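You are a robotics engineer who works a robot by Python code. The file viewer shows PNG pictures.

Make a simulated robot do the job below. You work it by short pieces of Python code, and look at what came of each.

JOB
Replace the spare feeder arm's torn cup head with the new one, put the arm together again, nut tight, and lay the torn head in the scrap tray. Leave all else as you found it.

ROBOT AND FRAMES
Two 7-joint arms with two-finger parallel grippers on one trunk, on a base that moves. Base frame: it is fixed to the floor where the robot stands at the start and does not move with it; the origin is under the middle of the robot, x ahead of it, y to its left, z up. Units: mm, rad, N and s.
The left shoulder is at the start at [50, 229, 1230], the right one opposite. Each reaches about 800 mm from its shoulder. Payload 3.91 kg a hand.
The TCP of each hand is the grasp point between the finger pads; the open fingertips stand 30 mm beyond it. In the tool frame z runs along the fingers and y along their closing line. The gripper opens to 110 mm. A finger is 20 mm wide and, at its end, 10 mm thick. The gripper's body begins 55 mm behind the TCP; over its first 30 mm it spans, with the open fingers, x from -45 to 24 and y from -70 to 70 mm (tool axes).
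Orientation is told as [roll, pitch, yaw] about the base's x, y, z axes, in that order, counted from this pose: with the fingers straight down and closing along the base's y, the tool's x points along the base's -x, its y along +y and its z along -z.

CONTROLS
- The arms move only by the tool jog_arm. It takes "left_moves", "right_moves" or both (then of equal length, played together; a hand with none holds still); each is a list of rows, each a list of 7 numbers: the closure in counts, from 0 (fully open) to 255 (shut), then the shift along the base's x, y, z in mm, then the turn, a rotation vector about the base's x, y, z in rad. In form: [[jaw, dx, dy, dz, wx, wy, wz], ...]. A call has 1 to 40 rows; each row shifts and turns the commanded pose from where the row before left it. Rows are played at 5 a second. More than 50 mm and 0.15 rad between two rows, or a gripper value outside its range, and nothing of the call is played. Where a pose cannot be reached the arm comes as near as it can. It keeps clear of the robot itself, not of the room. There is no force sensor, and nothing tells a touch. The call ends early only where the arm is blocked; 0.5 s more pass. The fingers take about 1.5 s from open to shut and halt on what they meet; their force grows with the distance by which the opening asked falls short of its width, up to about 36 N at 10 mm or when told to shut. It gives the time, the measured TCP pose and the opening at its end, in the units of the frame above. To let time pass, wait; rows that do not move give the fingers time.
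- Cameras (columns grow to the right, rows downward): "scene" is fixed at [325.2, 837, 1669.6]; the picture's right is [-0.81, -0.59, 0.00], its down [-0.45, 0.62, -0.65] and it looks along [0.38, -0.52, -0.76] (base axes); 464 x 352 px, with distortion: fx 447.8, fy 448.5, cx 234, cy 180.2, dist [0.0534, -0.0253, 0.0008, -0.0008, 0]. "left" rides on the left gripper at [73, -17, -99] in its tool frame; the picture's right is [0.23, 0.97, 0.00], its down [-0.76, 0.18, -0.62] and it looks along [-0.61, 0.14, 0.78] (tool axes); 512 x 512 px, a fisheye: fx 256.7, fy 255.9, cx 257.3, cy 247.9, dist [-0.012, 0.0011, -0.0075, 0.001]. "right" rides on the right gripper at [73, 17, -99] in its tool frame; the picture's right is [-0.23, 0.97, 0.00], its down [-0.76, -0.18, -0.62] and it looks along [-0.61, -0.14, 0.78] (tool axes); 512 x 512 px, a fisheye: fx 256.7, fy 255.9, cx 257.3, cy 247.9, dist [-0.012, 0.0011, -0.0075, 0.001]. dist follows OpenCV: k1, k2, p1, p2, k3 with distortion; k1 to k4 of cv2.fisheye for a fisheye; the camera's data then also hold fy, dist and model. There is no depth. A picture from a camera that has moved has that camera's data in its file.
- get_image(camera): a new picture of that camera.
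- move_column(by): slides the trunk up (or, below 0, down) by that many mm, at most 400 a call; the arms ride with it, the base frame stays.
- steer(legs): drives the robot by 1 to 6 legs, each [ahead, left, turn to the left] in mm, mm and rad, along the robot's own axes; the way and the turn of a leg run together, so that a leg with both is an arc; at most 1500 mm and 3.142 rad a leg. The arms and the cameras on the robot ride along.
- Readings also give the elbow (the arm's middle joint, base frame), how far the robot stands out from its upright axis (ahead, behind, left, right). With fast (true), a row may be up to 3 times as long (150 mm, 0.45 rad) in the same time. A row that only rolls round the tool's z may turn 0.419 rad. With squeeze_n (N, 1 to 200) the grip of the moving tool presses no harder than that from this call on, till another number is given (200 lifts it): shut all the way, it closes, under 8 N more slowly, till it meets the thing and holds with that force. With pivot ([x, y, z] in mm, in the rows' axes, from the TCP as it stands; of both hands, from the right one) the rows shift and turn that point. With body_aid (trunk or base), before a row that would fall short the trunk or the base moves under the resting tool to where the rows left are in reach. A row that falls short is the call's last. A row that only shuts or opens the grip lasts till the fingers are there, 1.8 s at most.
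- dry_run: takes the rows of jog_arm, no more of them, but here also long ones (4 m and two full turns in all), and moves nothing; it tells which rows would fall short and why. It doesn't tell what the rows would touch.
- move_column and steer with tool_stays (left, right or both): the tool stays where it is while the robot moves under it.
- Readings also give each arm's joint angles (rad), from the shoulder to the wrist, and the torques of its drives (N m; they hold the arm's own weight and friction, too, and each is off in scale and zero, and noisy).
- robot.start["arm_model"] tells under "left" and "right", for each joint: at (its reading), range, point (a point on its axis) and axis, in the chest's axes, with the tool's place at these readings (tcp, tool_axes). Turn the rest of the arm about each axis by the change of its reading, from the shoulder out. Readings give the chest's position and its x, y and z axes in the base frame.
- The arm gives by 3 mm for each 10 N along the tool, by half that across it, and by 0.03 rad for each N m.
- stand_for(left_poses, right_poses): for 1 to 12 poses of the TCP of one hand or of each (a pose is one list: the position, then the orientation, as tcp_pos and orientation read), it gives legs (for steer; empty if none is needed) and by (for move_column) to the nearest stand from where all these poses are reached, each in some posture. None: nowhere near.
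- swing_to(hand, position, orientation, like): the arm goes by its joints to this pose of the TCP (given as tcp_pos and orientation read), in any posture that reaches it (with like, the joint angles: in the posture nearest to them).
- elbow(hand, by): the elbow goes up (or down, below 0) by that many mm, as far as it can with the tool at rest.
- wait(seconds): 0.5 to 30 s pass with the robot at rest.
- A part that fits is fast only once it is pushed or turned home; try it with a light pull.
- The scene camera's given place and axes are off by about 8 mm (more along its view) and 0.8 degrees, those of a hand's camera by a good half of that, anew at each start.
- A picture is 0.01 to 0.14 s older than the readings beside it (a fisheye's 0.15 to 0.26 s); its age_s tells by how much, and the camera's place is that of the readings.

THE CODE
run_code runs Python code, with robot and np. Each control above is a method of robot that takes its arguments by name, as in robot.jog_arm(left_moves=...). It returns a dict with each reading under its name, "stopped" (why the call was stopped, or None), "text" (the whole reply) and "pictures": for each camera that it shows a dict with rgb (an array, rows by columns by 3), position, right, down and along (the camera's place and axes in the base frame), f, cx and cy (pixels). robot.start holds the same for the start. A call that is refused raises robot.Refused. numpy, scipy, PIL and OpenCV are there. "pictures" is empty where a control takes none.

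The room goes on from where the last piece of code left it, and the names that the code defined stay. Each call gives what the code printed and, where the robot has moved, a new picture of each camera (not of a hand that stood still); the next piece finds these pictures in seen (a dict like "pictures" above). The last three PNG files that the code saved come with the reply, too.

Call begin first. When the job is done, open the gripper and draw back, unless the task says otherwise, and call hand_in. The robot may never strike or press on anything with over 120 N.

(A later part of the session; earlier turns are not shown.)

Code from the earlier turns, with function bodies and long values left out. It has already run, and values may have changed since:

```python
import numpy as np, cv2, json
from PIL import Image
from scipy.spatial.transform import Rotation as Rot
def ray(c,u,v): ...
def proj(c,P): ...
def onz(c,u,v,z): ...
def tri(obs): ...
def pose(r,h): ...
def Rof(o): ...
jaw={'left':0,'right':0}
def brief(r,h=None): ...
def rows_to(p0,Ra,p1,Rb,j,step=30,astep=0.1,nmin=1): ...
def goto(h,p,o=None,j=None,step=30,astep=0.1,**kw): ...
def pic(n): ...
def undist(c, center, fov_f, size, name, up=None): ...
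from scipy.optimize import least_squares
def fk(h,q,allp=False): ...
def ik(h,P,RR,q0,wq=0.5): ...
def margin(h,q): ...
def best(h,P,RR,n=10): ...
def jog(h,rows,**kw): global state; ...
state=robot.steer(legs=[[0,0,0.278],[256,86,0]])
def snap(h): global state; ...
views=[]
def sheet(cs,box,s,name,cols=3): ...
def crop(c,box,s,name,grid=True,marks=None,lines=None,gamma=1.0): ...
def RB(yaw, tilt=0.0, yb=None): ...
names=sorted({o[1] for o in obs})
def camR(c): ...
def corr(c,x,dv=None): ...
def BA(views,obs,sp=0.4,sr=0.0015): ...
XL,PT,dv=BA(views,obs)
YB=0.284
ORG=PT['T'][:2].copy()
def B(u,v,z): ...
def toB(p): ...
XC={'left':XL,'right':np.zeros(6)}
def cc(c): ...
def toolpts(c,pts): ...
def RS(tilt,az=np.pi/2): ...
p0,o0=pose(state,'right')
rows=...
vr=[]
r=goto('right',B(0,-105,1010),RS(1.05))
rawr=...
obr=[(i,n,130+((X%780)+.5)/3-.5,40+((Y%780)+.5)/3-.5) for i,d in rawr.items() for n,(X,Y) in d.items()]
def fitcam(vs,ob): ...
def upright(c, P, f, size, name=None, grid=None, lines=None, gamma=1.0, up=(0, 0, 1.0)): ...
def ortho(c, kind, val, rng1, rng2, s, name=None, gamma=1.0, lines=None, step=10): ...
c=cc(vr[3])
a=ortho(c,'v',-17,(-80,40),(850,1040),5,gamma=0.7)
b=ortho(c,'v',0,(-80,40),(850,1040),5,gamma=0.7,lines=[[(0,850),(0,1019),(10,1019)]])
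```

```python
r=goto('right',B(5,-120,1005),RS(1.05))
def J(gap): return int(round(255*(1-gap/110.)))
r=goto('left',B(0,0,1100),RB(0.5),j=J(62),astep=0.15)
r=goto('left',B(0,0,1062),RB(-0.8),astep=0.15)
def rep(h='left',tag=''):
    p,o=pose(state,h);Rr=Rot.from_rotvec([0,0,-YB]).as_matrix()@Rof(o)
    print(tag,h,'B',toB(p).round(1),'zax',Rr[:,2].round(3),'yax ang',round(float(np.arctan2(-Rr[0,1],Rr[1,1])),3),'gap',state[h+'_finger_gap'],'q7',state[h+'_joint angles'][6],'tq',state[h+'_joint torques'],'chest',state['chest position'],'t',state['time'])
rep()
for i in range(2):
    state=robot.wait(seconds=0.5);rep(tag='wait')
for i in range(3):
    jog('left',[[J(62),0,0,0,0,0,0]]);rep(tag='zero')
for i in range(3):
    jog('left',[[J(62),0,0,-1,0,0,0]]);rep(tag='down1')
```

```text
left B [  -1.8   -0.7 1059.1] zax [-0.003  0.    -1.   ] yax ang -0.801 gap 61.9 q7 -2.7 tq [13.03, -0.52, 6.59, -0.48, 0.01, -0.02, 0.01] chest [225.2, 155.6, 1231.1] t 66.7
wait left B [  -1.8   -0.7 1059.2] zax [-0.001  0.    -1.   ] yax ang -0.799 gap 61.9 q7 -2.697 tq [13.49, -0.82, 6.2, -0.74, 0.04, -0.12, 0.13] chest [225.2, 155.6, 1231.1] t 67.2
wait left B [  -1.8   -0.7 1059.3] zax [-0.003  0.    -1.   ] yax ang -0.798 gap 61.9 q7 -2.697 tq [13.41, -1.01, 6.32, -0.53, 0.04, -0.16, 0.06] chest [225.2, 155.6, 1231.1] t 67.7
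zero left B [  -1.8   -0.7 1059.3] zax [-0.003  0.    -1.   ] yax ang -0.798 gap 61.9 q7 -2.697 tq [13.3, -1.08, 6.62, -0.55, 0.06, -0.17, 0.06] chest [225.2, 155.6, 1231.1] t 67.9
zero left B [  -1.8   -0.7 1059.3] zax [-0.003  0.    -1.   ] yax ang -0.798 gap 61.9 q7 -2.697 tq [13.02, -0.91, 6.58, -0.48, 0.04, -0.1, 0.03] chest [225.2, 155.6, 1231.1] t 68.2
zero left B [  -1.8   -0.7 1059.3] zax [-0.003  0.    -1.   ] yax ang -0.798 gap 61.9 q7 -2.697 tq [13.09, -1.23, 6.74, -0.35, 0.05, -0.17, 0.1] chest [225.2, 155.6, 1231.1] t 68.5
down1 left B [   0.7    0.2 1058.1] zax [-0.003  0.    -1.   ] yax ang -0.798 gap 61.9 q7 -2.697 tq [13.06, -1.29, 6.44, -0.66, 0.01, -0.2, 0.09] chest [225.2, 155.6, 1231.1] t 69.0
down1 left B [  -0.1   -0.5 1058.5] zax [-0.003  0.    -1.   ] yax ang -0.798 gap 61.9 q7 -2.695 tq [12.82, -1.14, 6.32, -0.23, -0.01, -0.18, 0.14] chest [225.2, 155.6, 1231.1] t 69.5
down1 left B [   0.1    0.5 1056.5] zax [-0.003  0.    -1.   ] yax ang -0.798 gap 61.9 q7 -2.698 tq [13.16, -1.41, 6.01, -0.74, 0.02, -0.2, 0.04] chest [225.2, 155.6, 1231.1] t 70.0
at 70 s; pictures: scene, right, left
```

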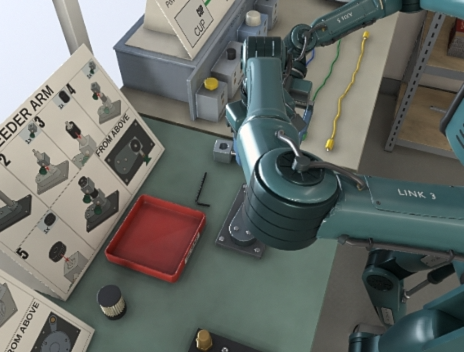

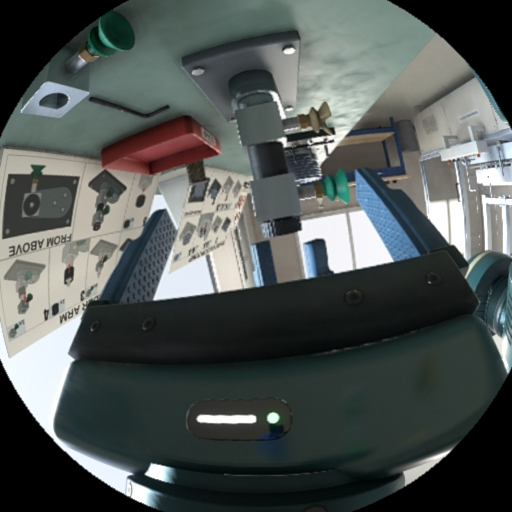

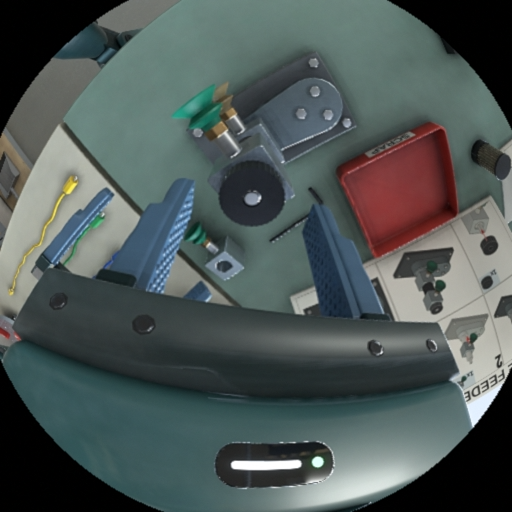

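```python
for h,vs in (('left',views),('right',vr)):
    offs=np.array([camR(c).T@(c['tcp']-c['position']) for c in vs]);print(h,offs.mean(0),offs.std(0))
    rots=Rot.from_matrix([camR(c).T@Rof(c['ori']) for c in vs]);m=rots.mean();print(m.as_matrix().round(4),(rots*m.inv()).as_rotvec().std(0))
for i in range(6):
    jog('left',[[J(62),0,0,1 if i%2==0 else -1,0,0,0]]);c=snap('left');print(toB(c['position']).round(2),toB(c['tcp']).round(1),np.round(c['along'],4),proj(cc(c),PT['T']).round(2))
```

```text
left [  0.58069741  -2.56125726 124.19207218] [0.62338486 0.77076872 0.71744098]
[[ 0.227   0.9739 -0.0004]
 [-0.7617  0.1772 -0.6232]
 [-0.6069  0.1418  0.782 ]] [0.00119603 0.0013046  0.00108495]
right [ -0.0243447   -2.41561479 124.02289413] [0.47242879 1.03599088 0.94046645]
[[-0.2272  0.9739 -0.0007]
 [-0.7613 -0.1781 -0.6235]
 [-0.6073 -0.1411  0.7818]] [0.00173486 0.00056167 0.00083485]
[ -63.25   41.13 1156.4 ] [   0.6    0.6 1057.9] [ 0.5965 -0.1745 -0.7835] [[249.16 198.82]]
[ -62.14   40.29 1155.3 ] [   1.4    0.2 1057.1] [ 0.5963 -0.1732 -0.7838] [[249.   197.68]]
[ -63.87   40.79 1157.6 ] [   1.1   -0.  1058.5] [ 0.5973 -0.1753 -0.7826] [[250.43 197.99]]
[ -63.97   40.82 1157.6 ] [   1.1   -0.  1058.5] [ 0.5972 -0.1753 -0.7827] [[250.49 198.16]]
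[ -63.97   40.82 1157.6 ] [   1.1   -0.  1058.5] [ 0.5972 -0.1753 -0.7827] [[250.49 198.17]]
[ -62.88   41.34 1156.6 ] [  -0.3   -0.3 1057.6] [ 0.5971 -0.1758 -0.7827] [[248.88 198.  ]]
at 76 s; pictures: scene
```

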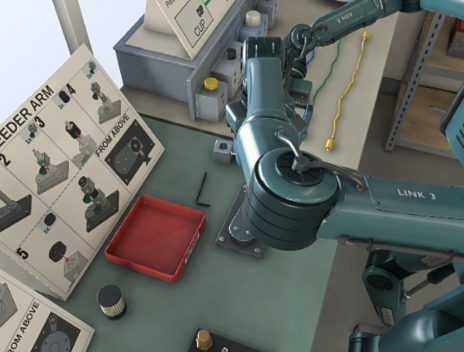

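```python
CMD={'left':[B(0.2,0,1056.9),RB(-0.8)],'right':[pose(state,'right')[0],Rof(pose(state,'right')[1])]}
def play(h,rows,**kw):
    r=jog(h,rows,**kw)
    for w in rows:
        CMD[h][0]=CMD[h][0]+np.array(w[1:4]);CMD[h][1]=Rot.from_rotvec(w[4:7]).as_matrix()@CMD[h][1]
    return r
def mv(h,p=None,RR=None,j=None,step=25,astep=0.12,nmin=1,**kw):
    p=CMD[h][0] if p is None else p;RR=CMD[h][1] if RR is None else RR
    r=play(h,rows_to(CMD[h][0],CMD[h][1],p,RR,jaw[h] if j is None else j,step,astep,nmin),**kw)
    return r
def rep(h='left',tag=''):
    p,o=pose(state,h);e=toB(p)-toB(CMD[h][0]);w=Rot.from_rotvec([0,0,-YB]).apply(Rot.from_matrix(Rof(o)@CMD[h][1].T).as_rotvec())
    print(tag,h[0],'cmd',toB(CMD[h][0]).round(1),'err',e.round(1),w.round(3),'gap',state[h+'_finger_gap'],'q7',state[h+'_joint angles'][6],'tq',state[h+'_joint torques'],'t',state['time'])
def circ(u,v,z,r,n=48):
    a=np.linspace(0,2*np.pi,n+1);return np.array([B(u+r*np.cos(t),v+r*np.sin(t),z) for t in a])
c=snap('left');k=cc(c)
crop(c,(180,40,360,250),5,'a.png',marks=proj(k,np.array([PT[n] for n in names])),lines=[proj(k,circ(0,0,1019,18))],gamma=0.7);rep()
```

```text
l cmd [   0.2    0.  1056.9] err [-0.5 -0.3  0.7] [0.    0.003 0.002] gap 61.9 q7 -2.697 tq [13.37, -0.79, 6.59, -0.24, 0.11, -0.12, 0.05] t 76.2
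at 76 s; pictures: scene, a.png
```

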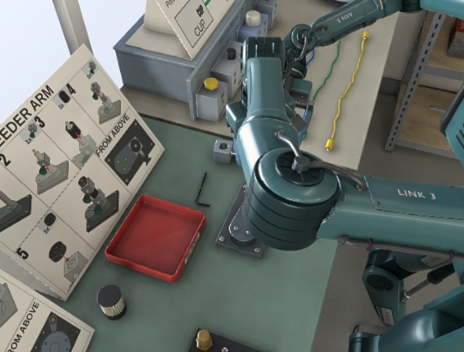

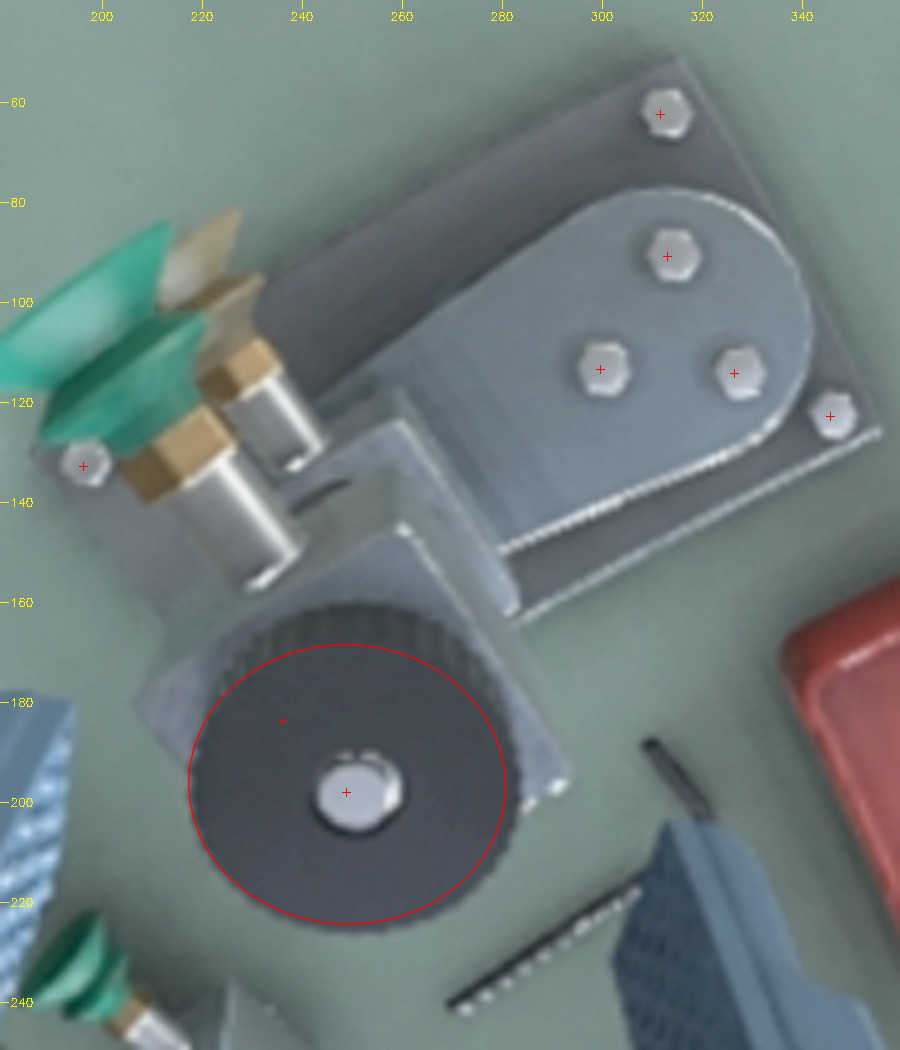

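```python
mv('left',B(0.3,0.3,1036.5),step=8);rep()
def side(name=None,v=0,r1=(-80,60),r2=(940,1080),s=5,**kw):
    c=snap('right');return ortho(cc(c),'v',v,r1,r2,s,name,**kw)
a=side(gamma=0.8)
mv('left',j=J(30),nmin=4);rep()
mv('left',j=255,nmin=2);rep()
b=side(gamma=0.8)
Image.fromarray(np.hstack([a,b])).save('a.png')
N0=snap('left')
```

```text
l cmd [   0.3    0.3 1036.5] err [-0.6 -0.2  0.9] [0.    0.003 0.002] gap 61.9 q7 -2.691 tq [13.45, -1.1, 6.75, -0.24, 0.05, -0.2, 0.11] t 77.1
 l cmd [   0.3    0.3 1036.5] err [-1.  -0.7  1.3] [0.    0.001 0.006] gap 37.2 q7 -2.688 tq [13.32, -0.89, 6.4, -0.64, 0.06, -0.1, -0.08] t 79.0
 l cmd [   0.3    0.3 1036.5] err [-1.1 -0.6  1.3] [-0.001  0.     0.005] gap 36.8 q7 -2.688 tq [13.55, -1.63, 6.33, 0.25, -0.21, -0.11, -0.11] t 79.6
at 81 s; pictures: scene, left, a.png
```

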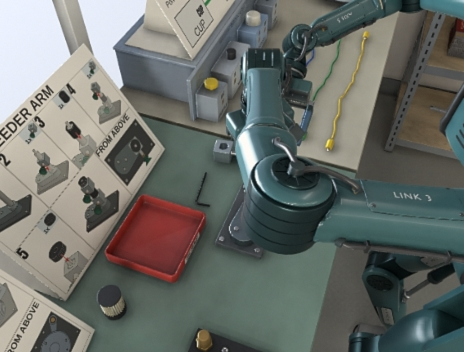

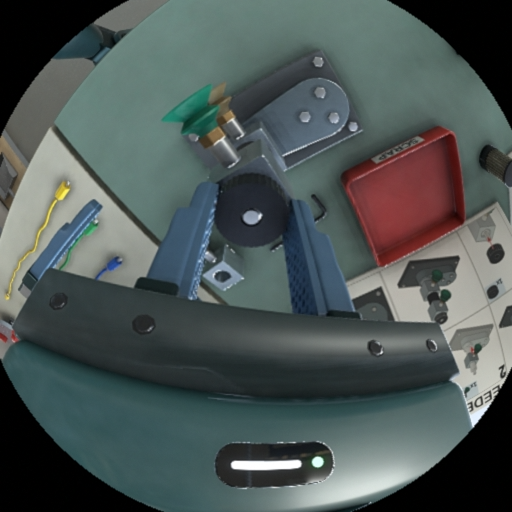

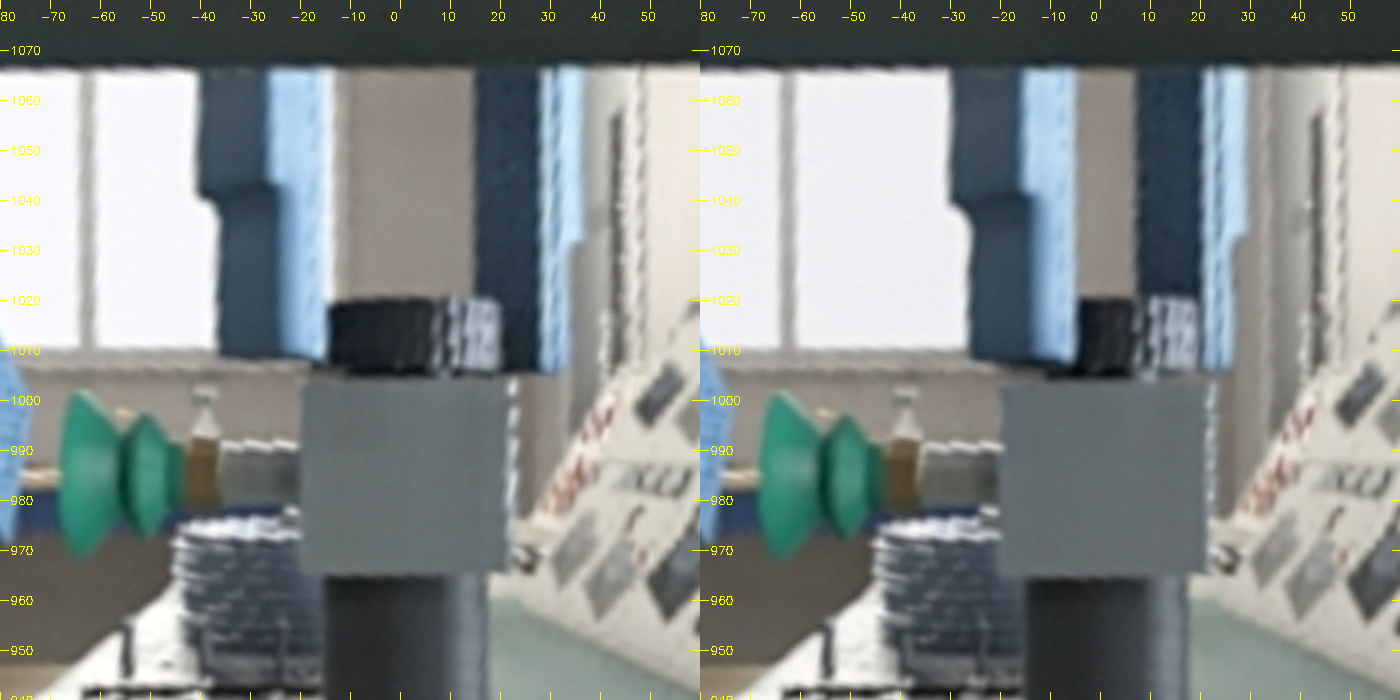

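```python
def turn(h,ang,dz=0.0,rate=0.15,j=None):
    n=int(np.ceil(abs(ang)/rate));return play(h,[[jaw[h] if j is None else j,0,0,dz/n,0,0,ang/n]]*n)
cs=[N0]
for a in (0.05,0.05,0.1,0.2,0.4):
    turn('left',a,dz=a*0.2,rate=0.05 if a<0.3 else 0.1);rep()
    cs.append(snap('left'))
for c in cs: c['rgb2']=c['rgb']
ims=[crop(c,(195,140,315,260),4,None,gamma=0.55) for c in cs]
Image.fromarray(np.vstack([np.hstack(ims[:3]),np.hstack(ims[3:])])).save('a.png')
```

```text
l cmd [   0.3    0.3 1036.5] err [ 0.7 -0.9  0.8] [-0.001 -0.    -0.01 ] gap 36.4 q7 -2.653 tq [12.51, -0.74, 5.35, -0.98, -0.14, -0.07, 0.15] t 81.1
 l cmd [   0.3    0.3 1036.5] err [-0.1 -0.7  1.4] [-0.001 -0.    -0.006] gap 36.3 q7 -2.599 tq [13.49, 0.18, 5.55, -1.0, -0.12, 0.11, 0.12] t 82.1
 l cmd [   0.3    0.3 1036.5] err [-0.  -0.9  1.4] [ 0.     0.004 -0.018] gap 36.2 q7 -2.515 tq [13.9, 0.85, 6.11, -1.54, -0.37, -0.15, 0.63] t 83.3
 l cmd [   0.3    0.3 1036.6] err [ 0.  -0.8  1.4] [ 0.002  0.002 -0.013] gap 36.2 q7 -2.309 tq [13.92, -0.48, 6.29, -1.33, 0.02, -0.19, 0.36] t 84.8
 l cmd [   0.3    0.3 1036.7] err [-0.  -0.7  1.3] [ 0.001  0.001 -0.   ] gap 36.2 q7 -1.899 tq [13.3, -1.2, 6.31, -0.62, 0.07, -0.17, 0.1] t 86.4
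at 87 s; pictures: scene, left, a.png
```

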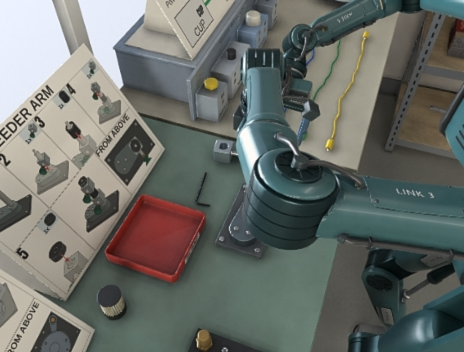

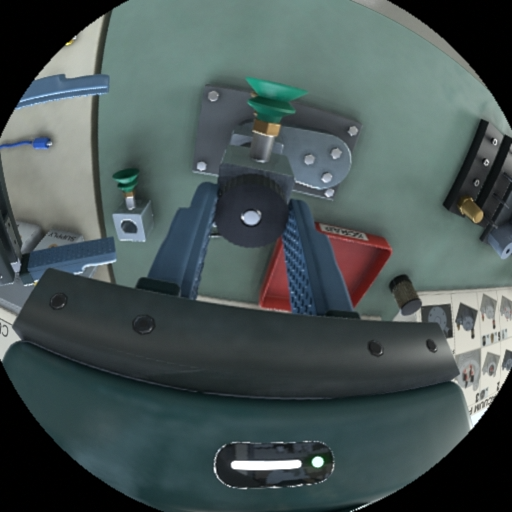

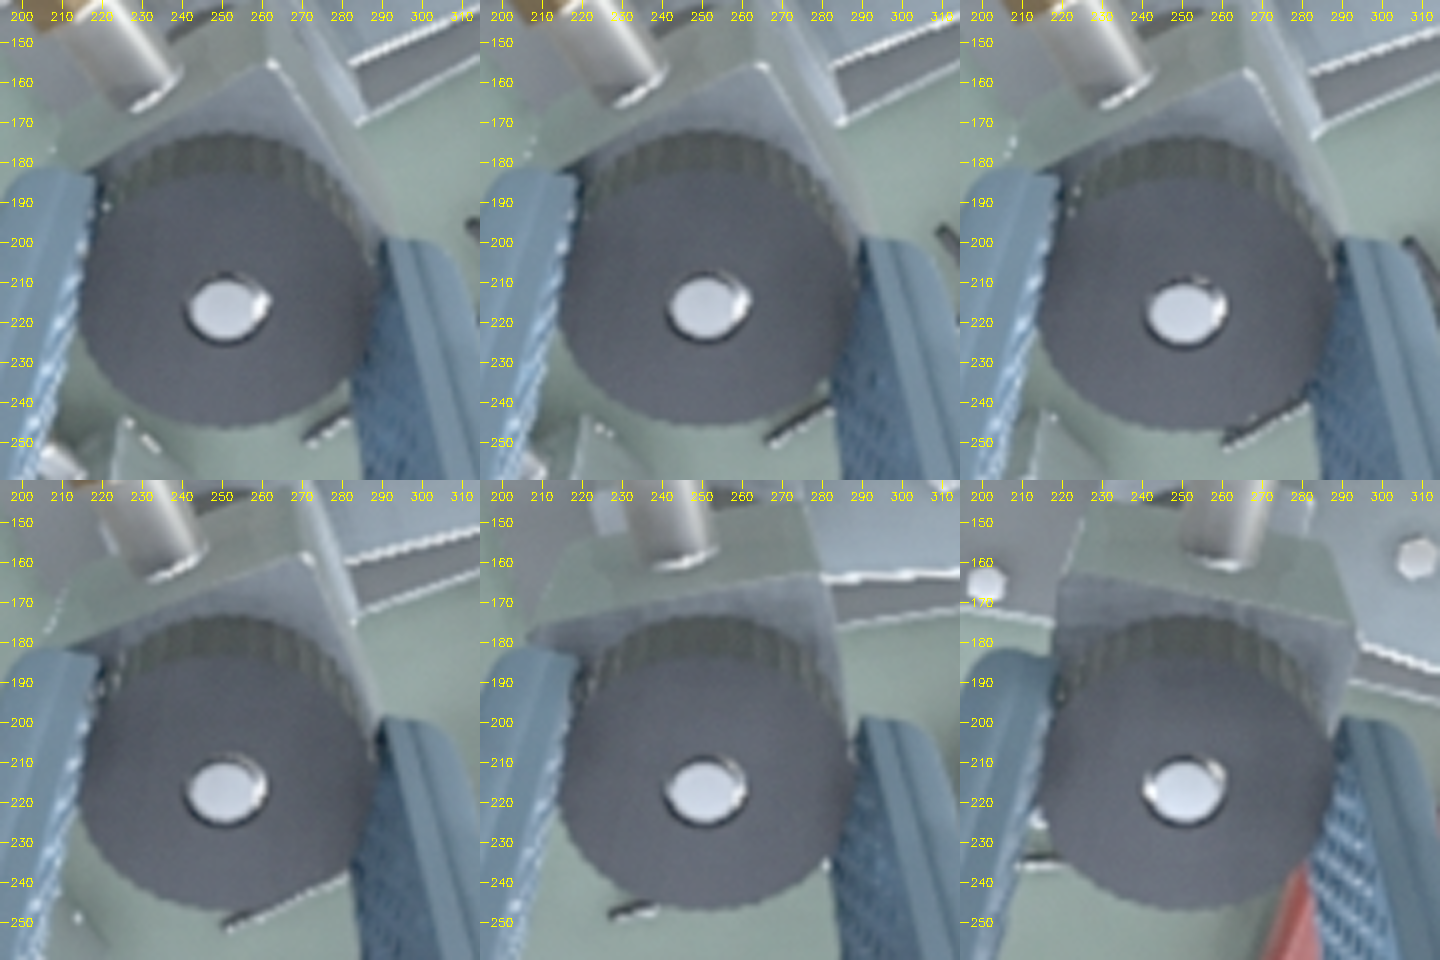

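```python
unwound=0.8
for a in (np.pi/2,np.pi/2,np.pi/2):
    turn('left',a,dz=a*0.25,rate=0.2);rep();unwound+=a
N1=snap('left')
a=side(r1=(-50,50),r2=(970,1050),s=8,gamma=0.8)
b=crop(N1,(195,140,315,260),5,None,gamma=0.55)
Image.fromarray(np.hstack([a[:600],b])).save('a.png')
```

```text
l cmd [   0.3    0.3 1037.1] err [-0.4 -0.4  1.3] [-0.002 -0.003  0.004] gap 36.2 q7 -0.335 tq [12.62, -1.77, 5.28, -0.63, 0.17, -0.31, 0.15] t 88.9
 l cmd [   0.3    0.3 1037.4] err [-0.6 -0.   0.6] [ 0.001 -0.001  0.002] gap 36.2 q7 1.203 tq [13.12, -1.52, 5.26, -1.83, -0.25, -0.75, 0.16] t 90.9
 l cmd [   0.3    0.3 1037.8] err [-0.3 -0.3  0.6] [-0.001  0.    -0.   ] gap 36.2 q7 2.7 tq [12.43, -0.27, 3.44, -1.91, -0.01, 0.28, 0.12] t 93.1
at 94 s; pictures: scene, left, a.png
```

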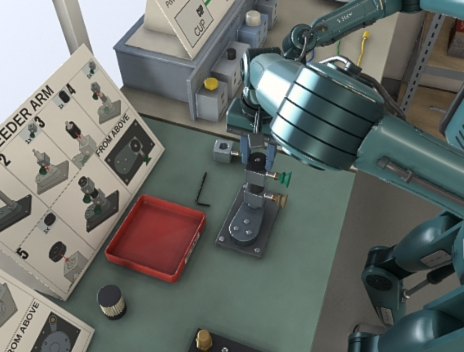

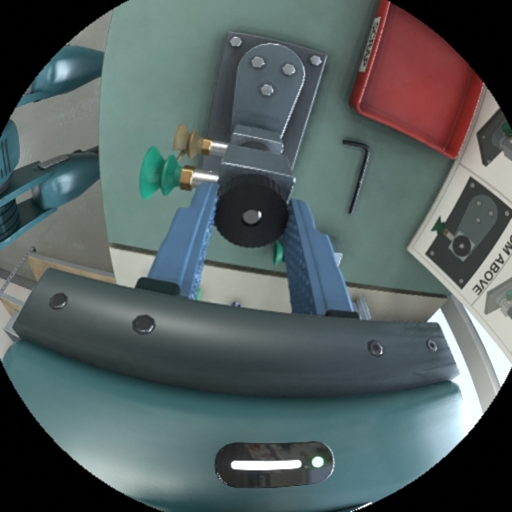

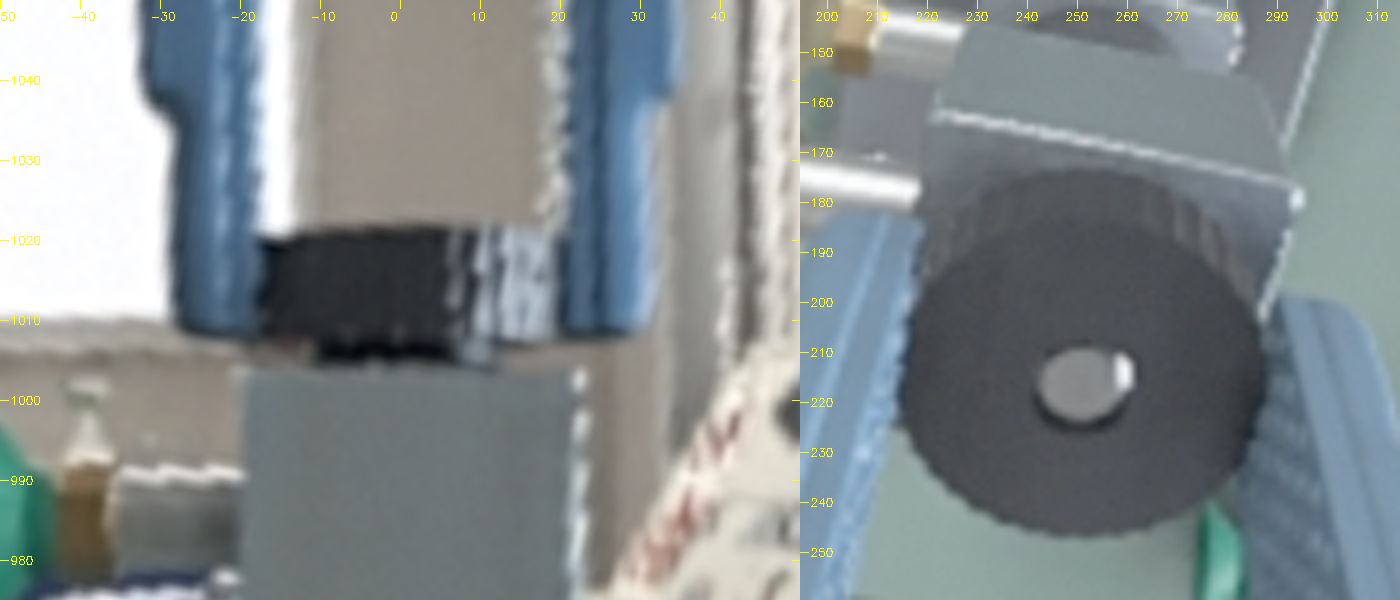

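```python
def nutz():
    c=cc(snap('right'));im=ortho(c,'v',0,(-8,2),(990,1050),10,step=1000).astype(float)
    g=im[:,10:-10].mean((1,2));zs=1050-np.arange(len(g))/10
    # nut top: first dark stretch from above; head top: last dark
    dark=np.where(g<(np.median(g[12:60])+g.min())/2)[0]
    d2=np.where(g<(np.median(g[-60:-12])+g.min())/2)[0]
    return round(zs[dark[0]],2),round(zs[d2[-1]],2)
def pulltest(d=2.5):
    z0=nutz();play('left',[[255,0,0,d/2,0,0,0]]*2);z1=nutz();tq=state['left_joint torques']
    free=(z1[0]-z0[0])>d*0.55
    if not free: play('left',[[255,0,0,-d/2,0,0,0]]*2)
    print('pull',z0,z1,'free',free,tq);return free
SW=0.8+1.5*np.pi
def unstroke():
    global unwound
    mv('left',j=J(52),nmin=2);turn('left',-SW,rate=0.35)
    mv('left',j=255,nmin=1);g=state['left_finger_gap']
    turn('left',SW,dz=SW*0.24,rate=0.25);unwound+=SW;rep(tag='stroke %.1f turns, gap %.1f'%(unwound/6.283,g))
free=pulltest()
for i in range(2):
    if free: break
    unstroke();free=pulltest()
N1=snap('left')
a=side(r1=(-50,50),r2=(970,1050),s=8,gamma=0.8)
b=crop(N1,(195,140,315,260),5,None,gamma=0.55)
Image.fromarray(np.hstack([a[:600],b])).save('a.png')
```

```text
pull (np.float64(1021.6), np.float64(1004.7)) (np.float64(1021.6), np.float64(1004.5)) free False [13.4, 0.46, 4.5, -2.0, -0.08, 0.54, 0.05]
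stroke 1.8 turns, gap 37.2 l cmd [   0.3    0.3 1039.2] err [-0.3 -0.2 -0.9] [-0.     0.001  0.001] gap 37.2 q7 2.704 tq [14.3, -0.42, 5.75, -2.36, 0.01, -0.31, 0.13] t 107.1
pull (np.float64(1023.1), np.float64(1005.9)) (np.float64(1023.2), np.float64(1005.8)) free False [16.29, 0.02, 7.19, -3.51, -0.21, -0.07, 0.0]
stroke 2.6 turns, gap 36.5 l cmd [   0.3    0.3 1040.5] err [-1.4 -1.5  1.1] [-0.001  0.005 -0.006] gap 36.5 q7 2.697 tq [14.46, 0.05, 5.27, -2.95, -0.27, -0.25, 0.11] t 119.3
pull (np.float64(1024.5), np.float64(1007.1)) (np.float64(1024.5), np.float64(1007.2)) free False [15.37, 1.33, 5.53, -4.06, -0.29, 0.47, -0.02]
at 122 s; pictures: scene, a.png
```

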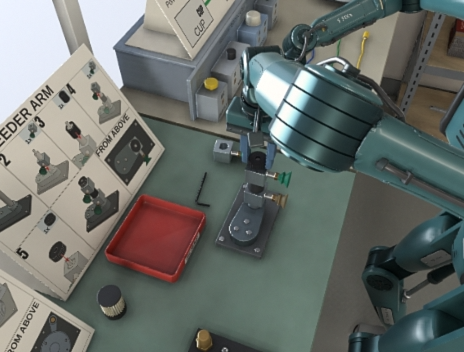

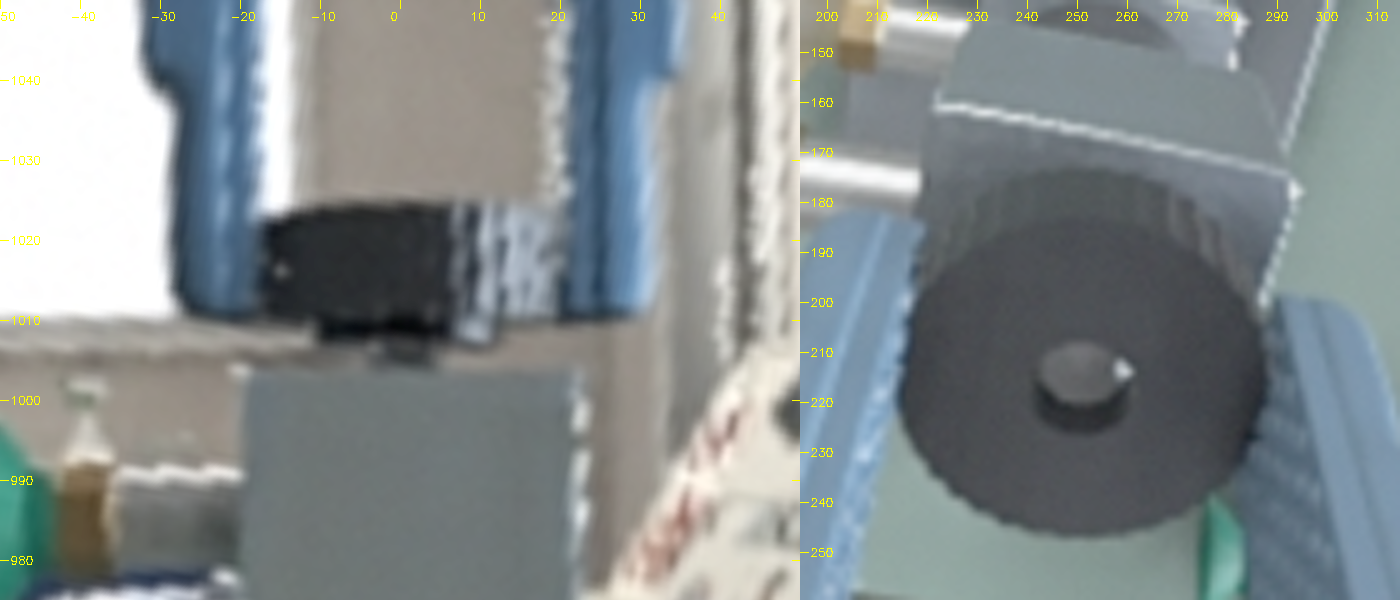

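```python
for i in range(4):
    if free: break
    unstroke();free=pulltest()
N1=snap('left')
a=side(r1=(-50,50),r2=(970,1050),s=8,gamma=0.8)
b=crop(N1,(195,140,315,260),5,None,gamma=0.55)
Image.fromarray(np.hstack([a[:600],b])).save('a.png')
```

```text
stroke 3.5 turns, gap 37.2 l cmd [   0.3    0.3 1041.8] err [-0.8 -0.6  1.4] [-0.002  0.004  0.002] gap 37.2 q7 2.705 tq [15.63, 0.44, 6.09, -3.67, -0.27, -0.08, 0.13] t 133.0
pull (np.float64(1026.0), np.float64(1008.3)) (np.float64(1026.0), np.float64(1008.2)) free False [17.12, 1.09, 7.98, -4.04, -0.28, 0.0, 0.01]
stroke 4.4 turns, gap 36.4 l cmd [   0.3    0.3 1043.1] err [ 0.2 -0.7  3.1] [-0.002  0.003 -0.001] gap 36.3 q7 2.705 tq [13.66, -0.44, 4.93, -2.02, -0.01, -0.15, 0.08] t 145.9
pull (np.float64(1028.1), np.float64(1010.1)) (np.float64(1029.9), np.float64(1011.9)) free True [13.13, -0.5, 5.11, -1.94, 0.11, -0.14, 0.09]
at 148 s; pictures: scene, left, a.png
```

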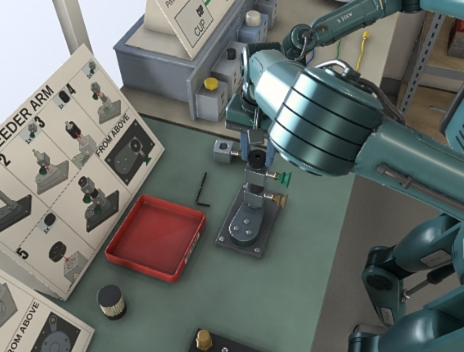

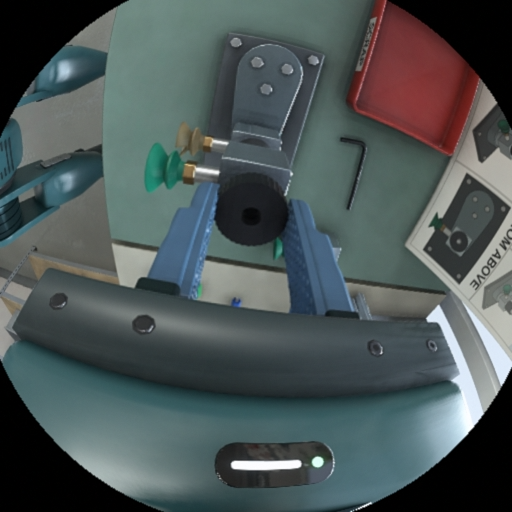

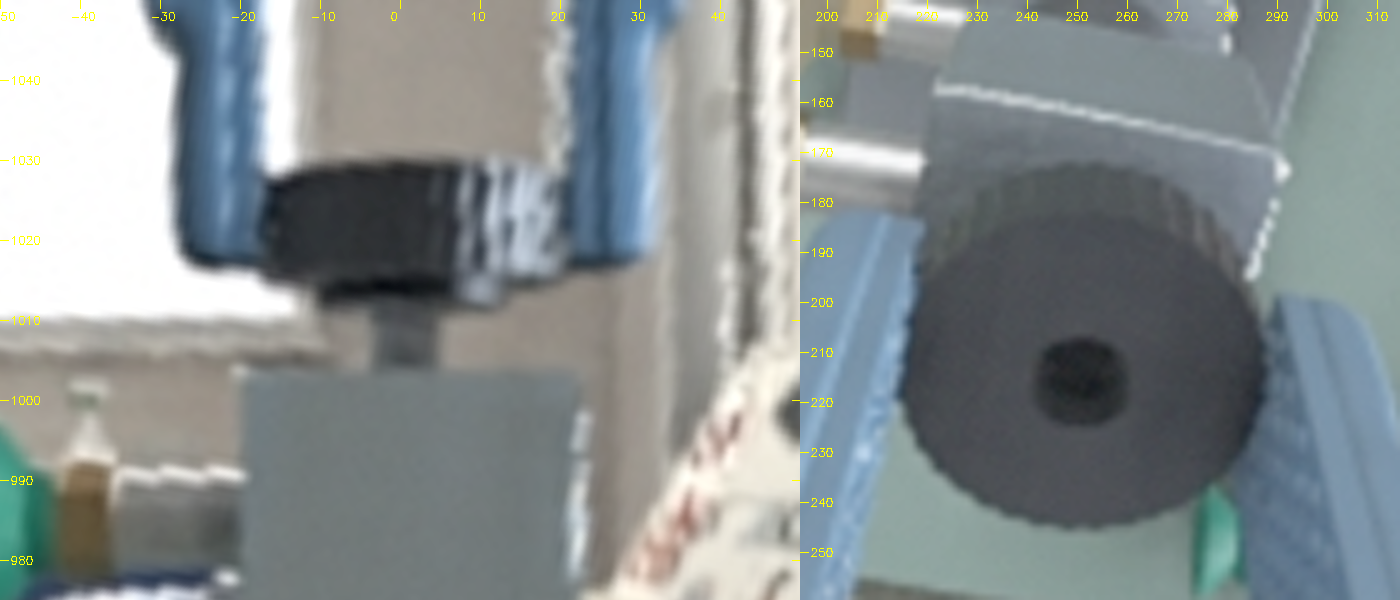

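```python
NUT_FREE=[CMD['left'][0].copy(),CMD['left'][1].copy()]
mv('left',B(0.3,0.3,1062),step=4);rep()
N2=snap('left');a=side(r1=(-50,50),r2=(970,1060),s=8,gamma=0.8,name='a.png')
mv('left',B(0.3,0.3,1080));mv('left',B(-90,90,1080),RB(np.pi),astep=0.2);rep()
N3=snap('left')
ortho(cc(N3),'z',856,(-330,220),(-200,280),2,'b.png',step=20);
```

```text
l cmd [   0.3    0.3 1062. ] err [ 1.2 -0.7  4.1] [-0.001 -0.001 -0.004] gap 0.0 q7 2.688 tq [12.96, 0.32, 5.23, -1.84, 0.08, -0.05, 0.02] t 149.8
Traceback (most recent call last):
  File "code27", line 5, in <module>
    mv('left',B(0.3,0.3,1080));mv('left',B(-90,90,1080),RB(np.pi),astep=0.2);rep()
                               ~~^^^^^^^^^^^^^^^^^^^^^^^^^^^^^^^^^^^^^^^^^^^
  File "code21", line 10, in mv
    r=play(h,rows_to(CMD[h][0],CMD[h][1],p,RR,jaw[h] if j is None else j,step,astep,nmin),**kw)
  File "code21", line 4, in play
    r=jog(h,rows,**kw)
  File "code10", line 6, in jog
    r=robot.jog_arm(**{h+'_moves':rows[i:i+40]},**kw); state=r
Refused: row 1 steps farther than a row can; nothing moved
at 152 s; pictures: scene, left, a.png
```

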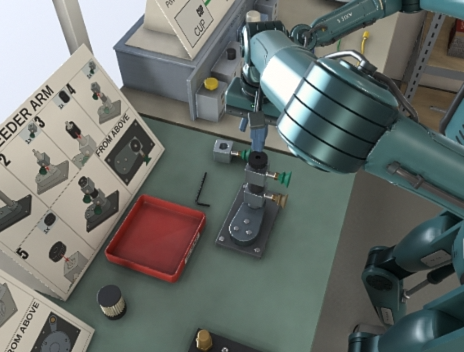

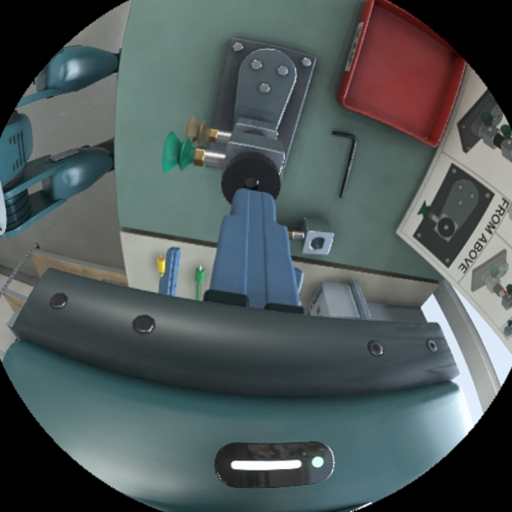

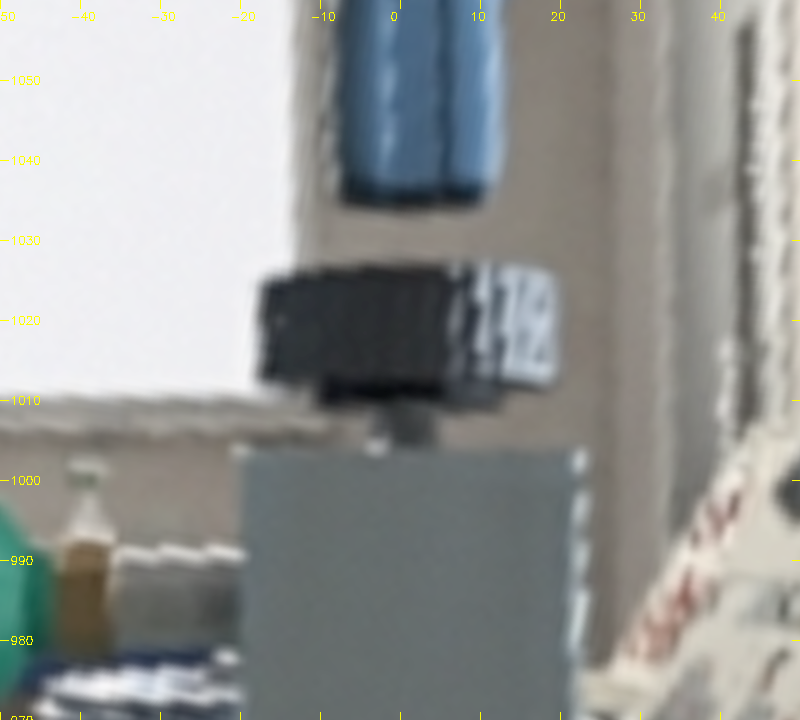

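```python
def cam_cmd(c,h='left'):
    # camera placed by the commanded pose instead of the noisy reading
    k=dict(c);M,off=HE[h];Mc=CMD[h][1]@M.T
    k['right'],k['down'],k['along']=Mc.T;k['position']=CMD[h][0]-Mc@off;k['tcp']=CMD[h][0].copy()
    return cc(k)
def he(h):
    s=1 if h=='left' else -1
    al=np.array([-0.6077,0.1417*s,0.7815]);al/=np.linalg.norm(al);rt=np.array([0.2271*s,0.9739,0.]);rt-=al*(rt@al);rt/=np.linalg.norm(rt);dn=np.cross(al,rt)
    M=np.array([rt,dn,al]);return M,M@-np.array([73,-17.*s,-99])
HE={h:he(h) for h in ('left','right')};print(HE['left'])
mv('left',j=J(60),nmin=2);mv('left',B(0.3,0.3,1062));rep()
ims=[];Vn=[]
for a in (0,-np.pi/2,-np.pi/2,-np.pi/2):
    if a: turn('left',a,rate=0.3)
    c=snap('left');k=cam_cmd(c);rep();Vn.append(k)
    ims.append(ortho(k,'z',1026,(-30,30),(-30,30),9,gamma=0.6,lines=[[(0,-25),(0,25)],[(-25,0),(25,0)],[(19*np.cos(t),19*np.sin(t)) for t in np.linspace(0,6.3,60)]]))
Image.fromarray(np.vstack([np.hstack(ims[:2]),np.hstack(ims[2:])])).save('a.png')
side(r1=(-50,50),r2=(970,1060),s=8,gamma=0.8,name='b.png');
```

```text
(array([[ 0.22708941,  0.97387391,  0.0000055 ],
       [-0.76103586,  0.17746303, -0.62396418],
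       [-0.60766341,  0.14169147,  0.78145295]]), array([ -0.02112558,  -3.19996412, 124.13202562]))
 l cmd [   0.3    0.3 1062. ] err [ 0.4 -0.4  4.1] [-0.001 -0.001 -0.004] gap 59.9 q7 2.69 tq [13.07, 0.15, 4.78, -2.08, -0.03, -0.19, 0.11] t 153.7
 l cmd [   0.3    0.3 1062. ] err [ 0.1 -0.5  4.2] [-0.001 -0.001 -0.004] gap 59.9 q7 2.691 tq [13.17, -0.41, 5.16, -2.34, 0.05, -0.12, 0.01] t 154.2
 l cmd [   0.3    0.3 1062. ] err [-0.3  1.3  4.2] [ 0.004  0.004 -0.003] gap 59.9 q7 1.19 tq [13.67, -1.13, 5.95, -1.52, 0.02, -0.18, 0.11] t 156.3
 l cmd [   0.3    0.3 1062. ] err [-0.1  1.3  3.9] [ 0.003 -0.    -0.003] gap 59.9 q7 -0.349 tq [12.84, -1.37, 6.09, -0.88, 0.06, -0.17, 0.14] t 158.3
 l cmd [   0.3    0.3 1062. ] err [ 0.8 -0.3  2.9] [-0.002 -0.001 -0.007] gap 59.9 q7 -1.902 tq [13.4, -1.09, 6.5, -0.39, 0.08, -0.16, 0.13] t 160.5
at 161 s; pictures: scene, left, a.png, b.png
```

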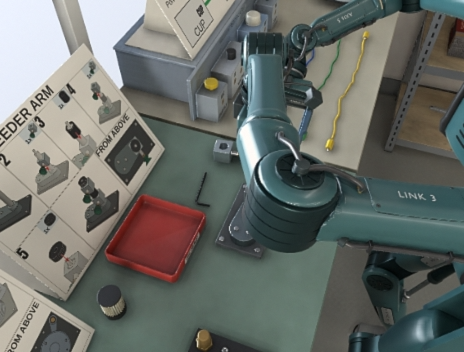

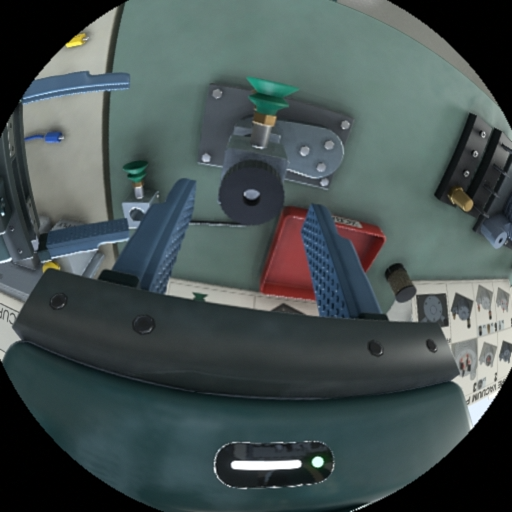

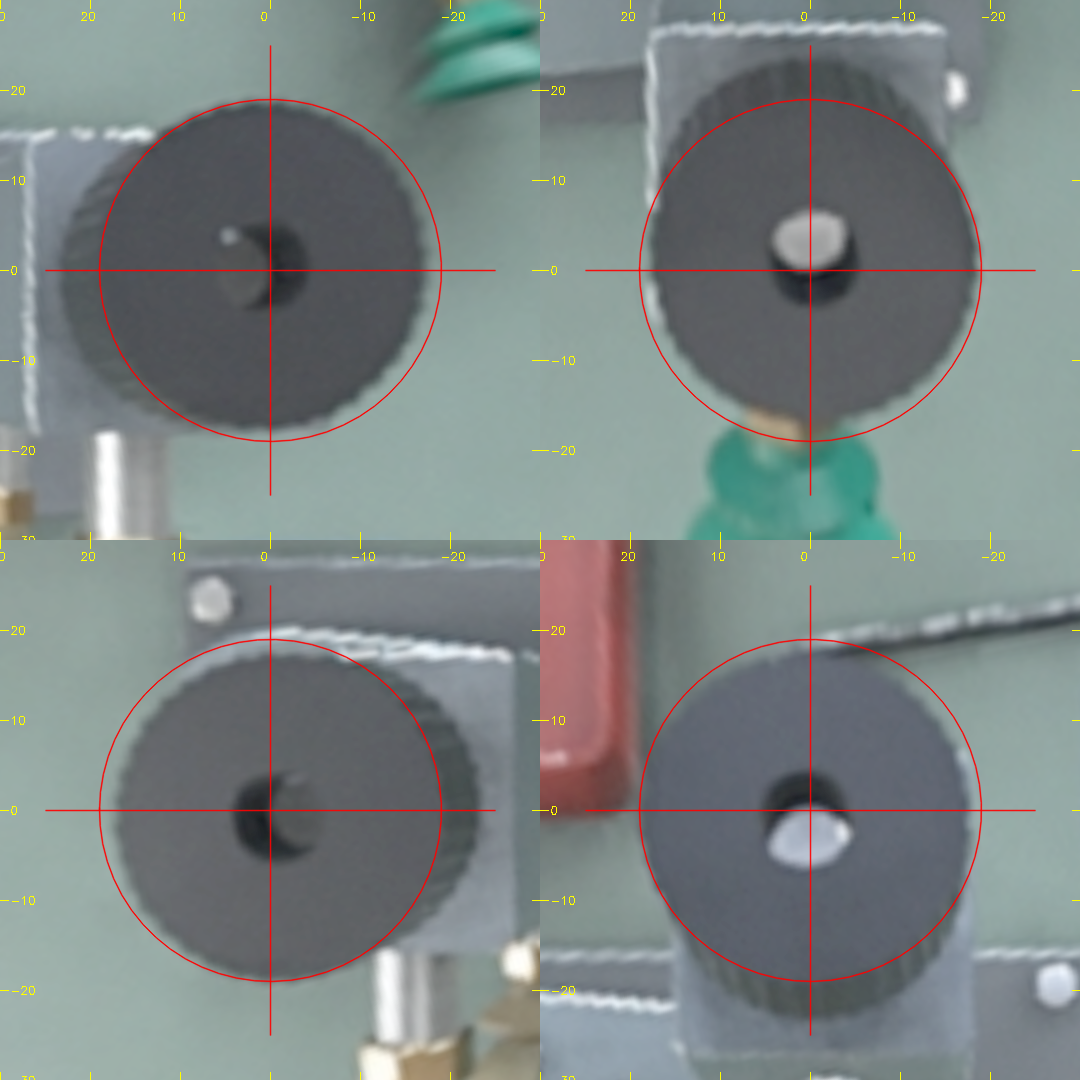

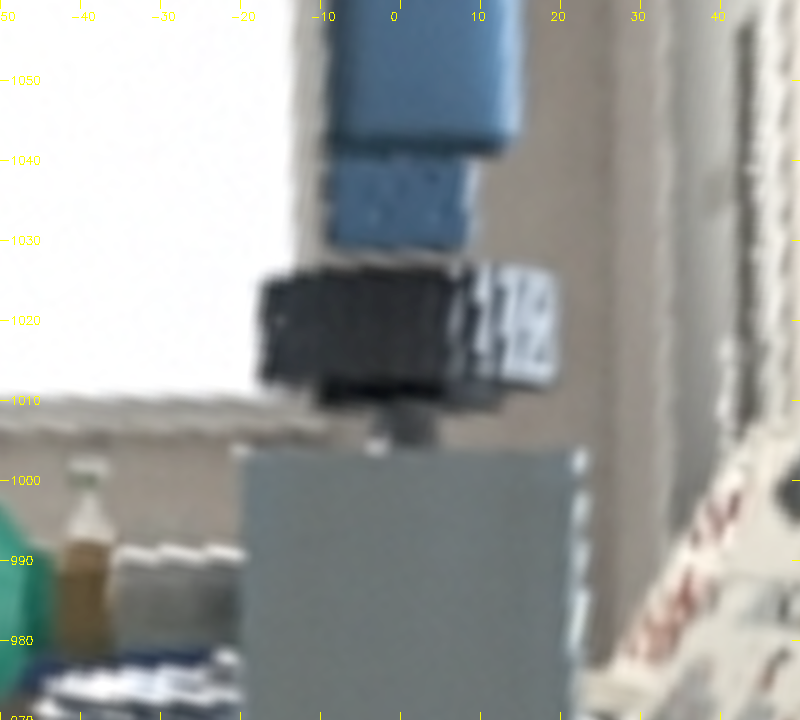

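```python
CMD['left'][0][2]+=3.5
mv('left',B(0.2,0.2,1038),RB(0),step=8);rep()
mv('left',j=255);rep()
ims=[]
turn('left',np.pi/2,dz=0.4,rate=0.2);rep()
ims.append(side(r1=(-40,40),r2=(995,1060),s=6,gamma=0.8))
turn('left',np.pi,dz=1.5,rate=0.2);rep()
ims.append(side(r1=(-40,40),r2=(995,1060),s=6,gamma=0.8))
for i in range(4):
    play('left',[[255,0,0,0.75,0,0,0]]*2);rep()
    ims.append(side(r1=(-40,40),r2=(995,1060),s=6,gamma=0.8))
Image.fromarray(np.vstack([np.hstack(ims[:3]),np.hstack(ims[3:])])).save('a.png')
```

```text
l cmd [   0.2    0.2 1038. ] err [ 1.2 -0.5 -0.6] [-0.002 -0.003 -0.007] gap 59.9 q7 -1.895 tq [12.9, -1.09, 6.34, 0.0, -0.04, -0.18, 0.09] t 162.2
 l cmd [   0.2    0.2 1038. ] err [-0.5 -0.7 -1. ] [-0.    -0.001 -0.007] gap 36.4 q7 -1.895 tq [13.59, -1.4, 6.89, 0.17, 0.2, -0.66, 0.09] t 162.9
 l cmd [   0.2    0.2 1038.4] err [-0.2 -0.3 -1.2] [-0.004  0.004 -0.002] gap 36.5 q7 -0.337 tq [14.84, -0.02, 6.76, -1.58, -0.32, -0.36, 0.11] t 164.9
 l cmd [   0.2    0.2 1039.9] err [-0.   1.2 -0.1] [-0.    -0.002 -0.   ] gap 36.2 q7 2.749 tq [13.61, -0.56, 6.51, -2.16, 0.01, -0.12, 0.03] t 168.9
 l cmd [   0.2    0.2 1041.4] err [-0.   1.2 -1.6] [-0.    -0.001 -0.004] gap 36.1 q7 2.749 tq [15.68, 0.52, 6.47, -2.21, 0.08, -0.03, 0.02] t 169.9
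 l cmd [   0.2    0.2 1042.9] err [0.5 0.6 0. ] [-0.002 -0.004 -0.006] gap 36.1 q7 2.742 tq [13.46, 0.28, 6.08, -2.69, -0.18, -0.11, 0.05] t 171.2
 l cmd [   0.2    0.2 1044.4] err [ 0.5  0.8 -0.2] [-0.002 -0.002 -0.005] gap 36.1 q7 2.744 tq [13.9, 0.02, 5.96, -1.97, -0.11, -0.13, 0.07] t 172.3
 l cmd [   0.2    0.2 1045.9] err [ 0.3 -0.3 -0.9] [-0.    -0.001 -0.005] gap 36.1 q7 2.742 tq [13.78, -0.96, 6.28, -1.83, -0.05, -0.34, 0.0] t 173.3
at 174 s; pictures: scene, left, a.png
```

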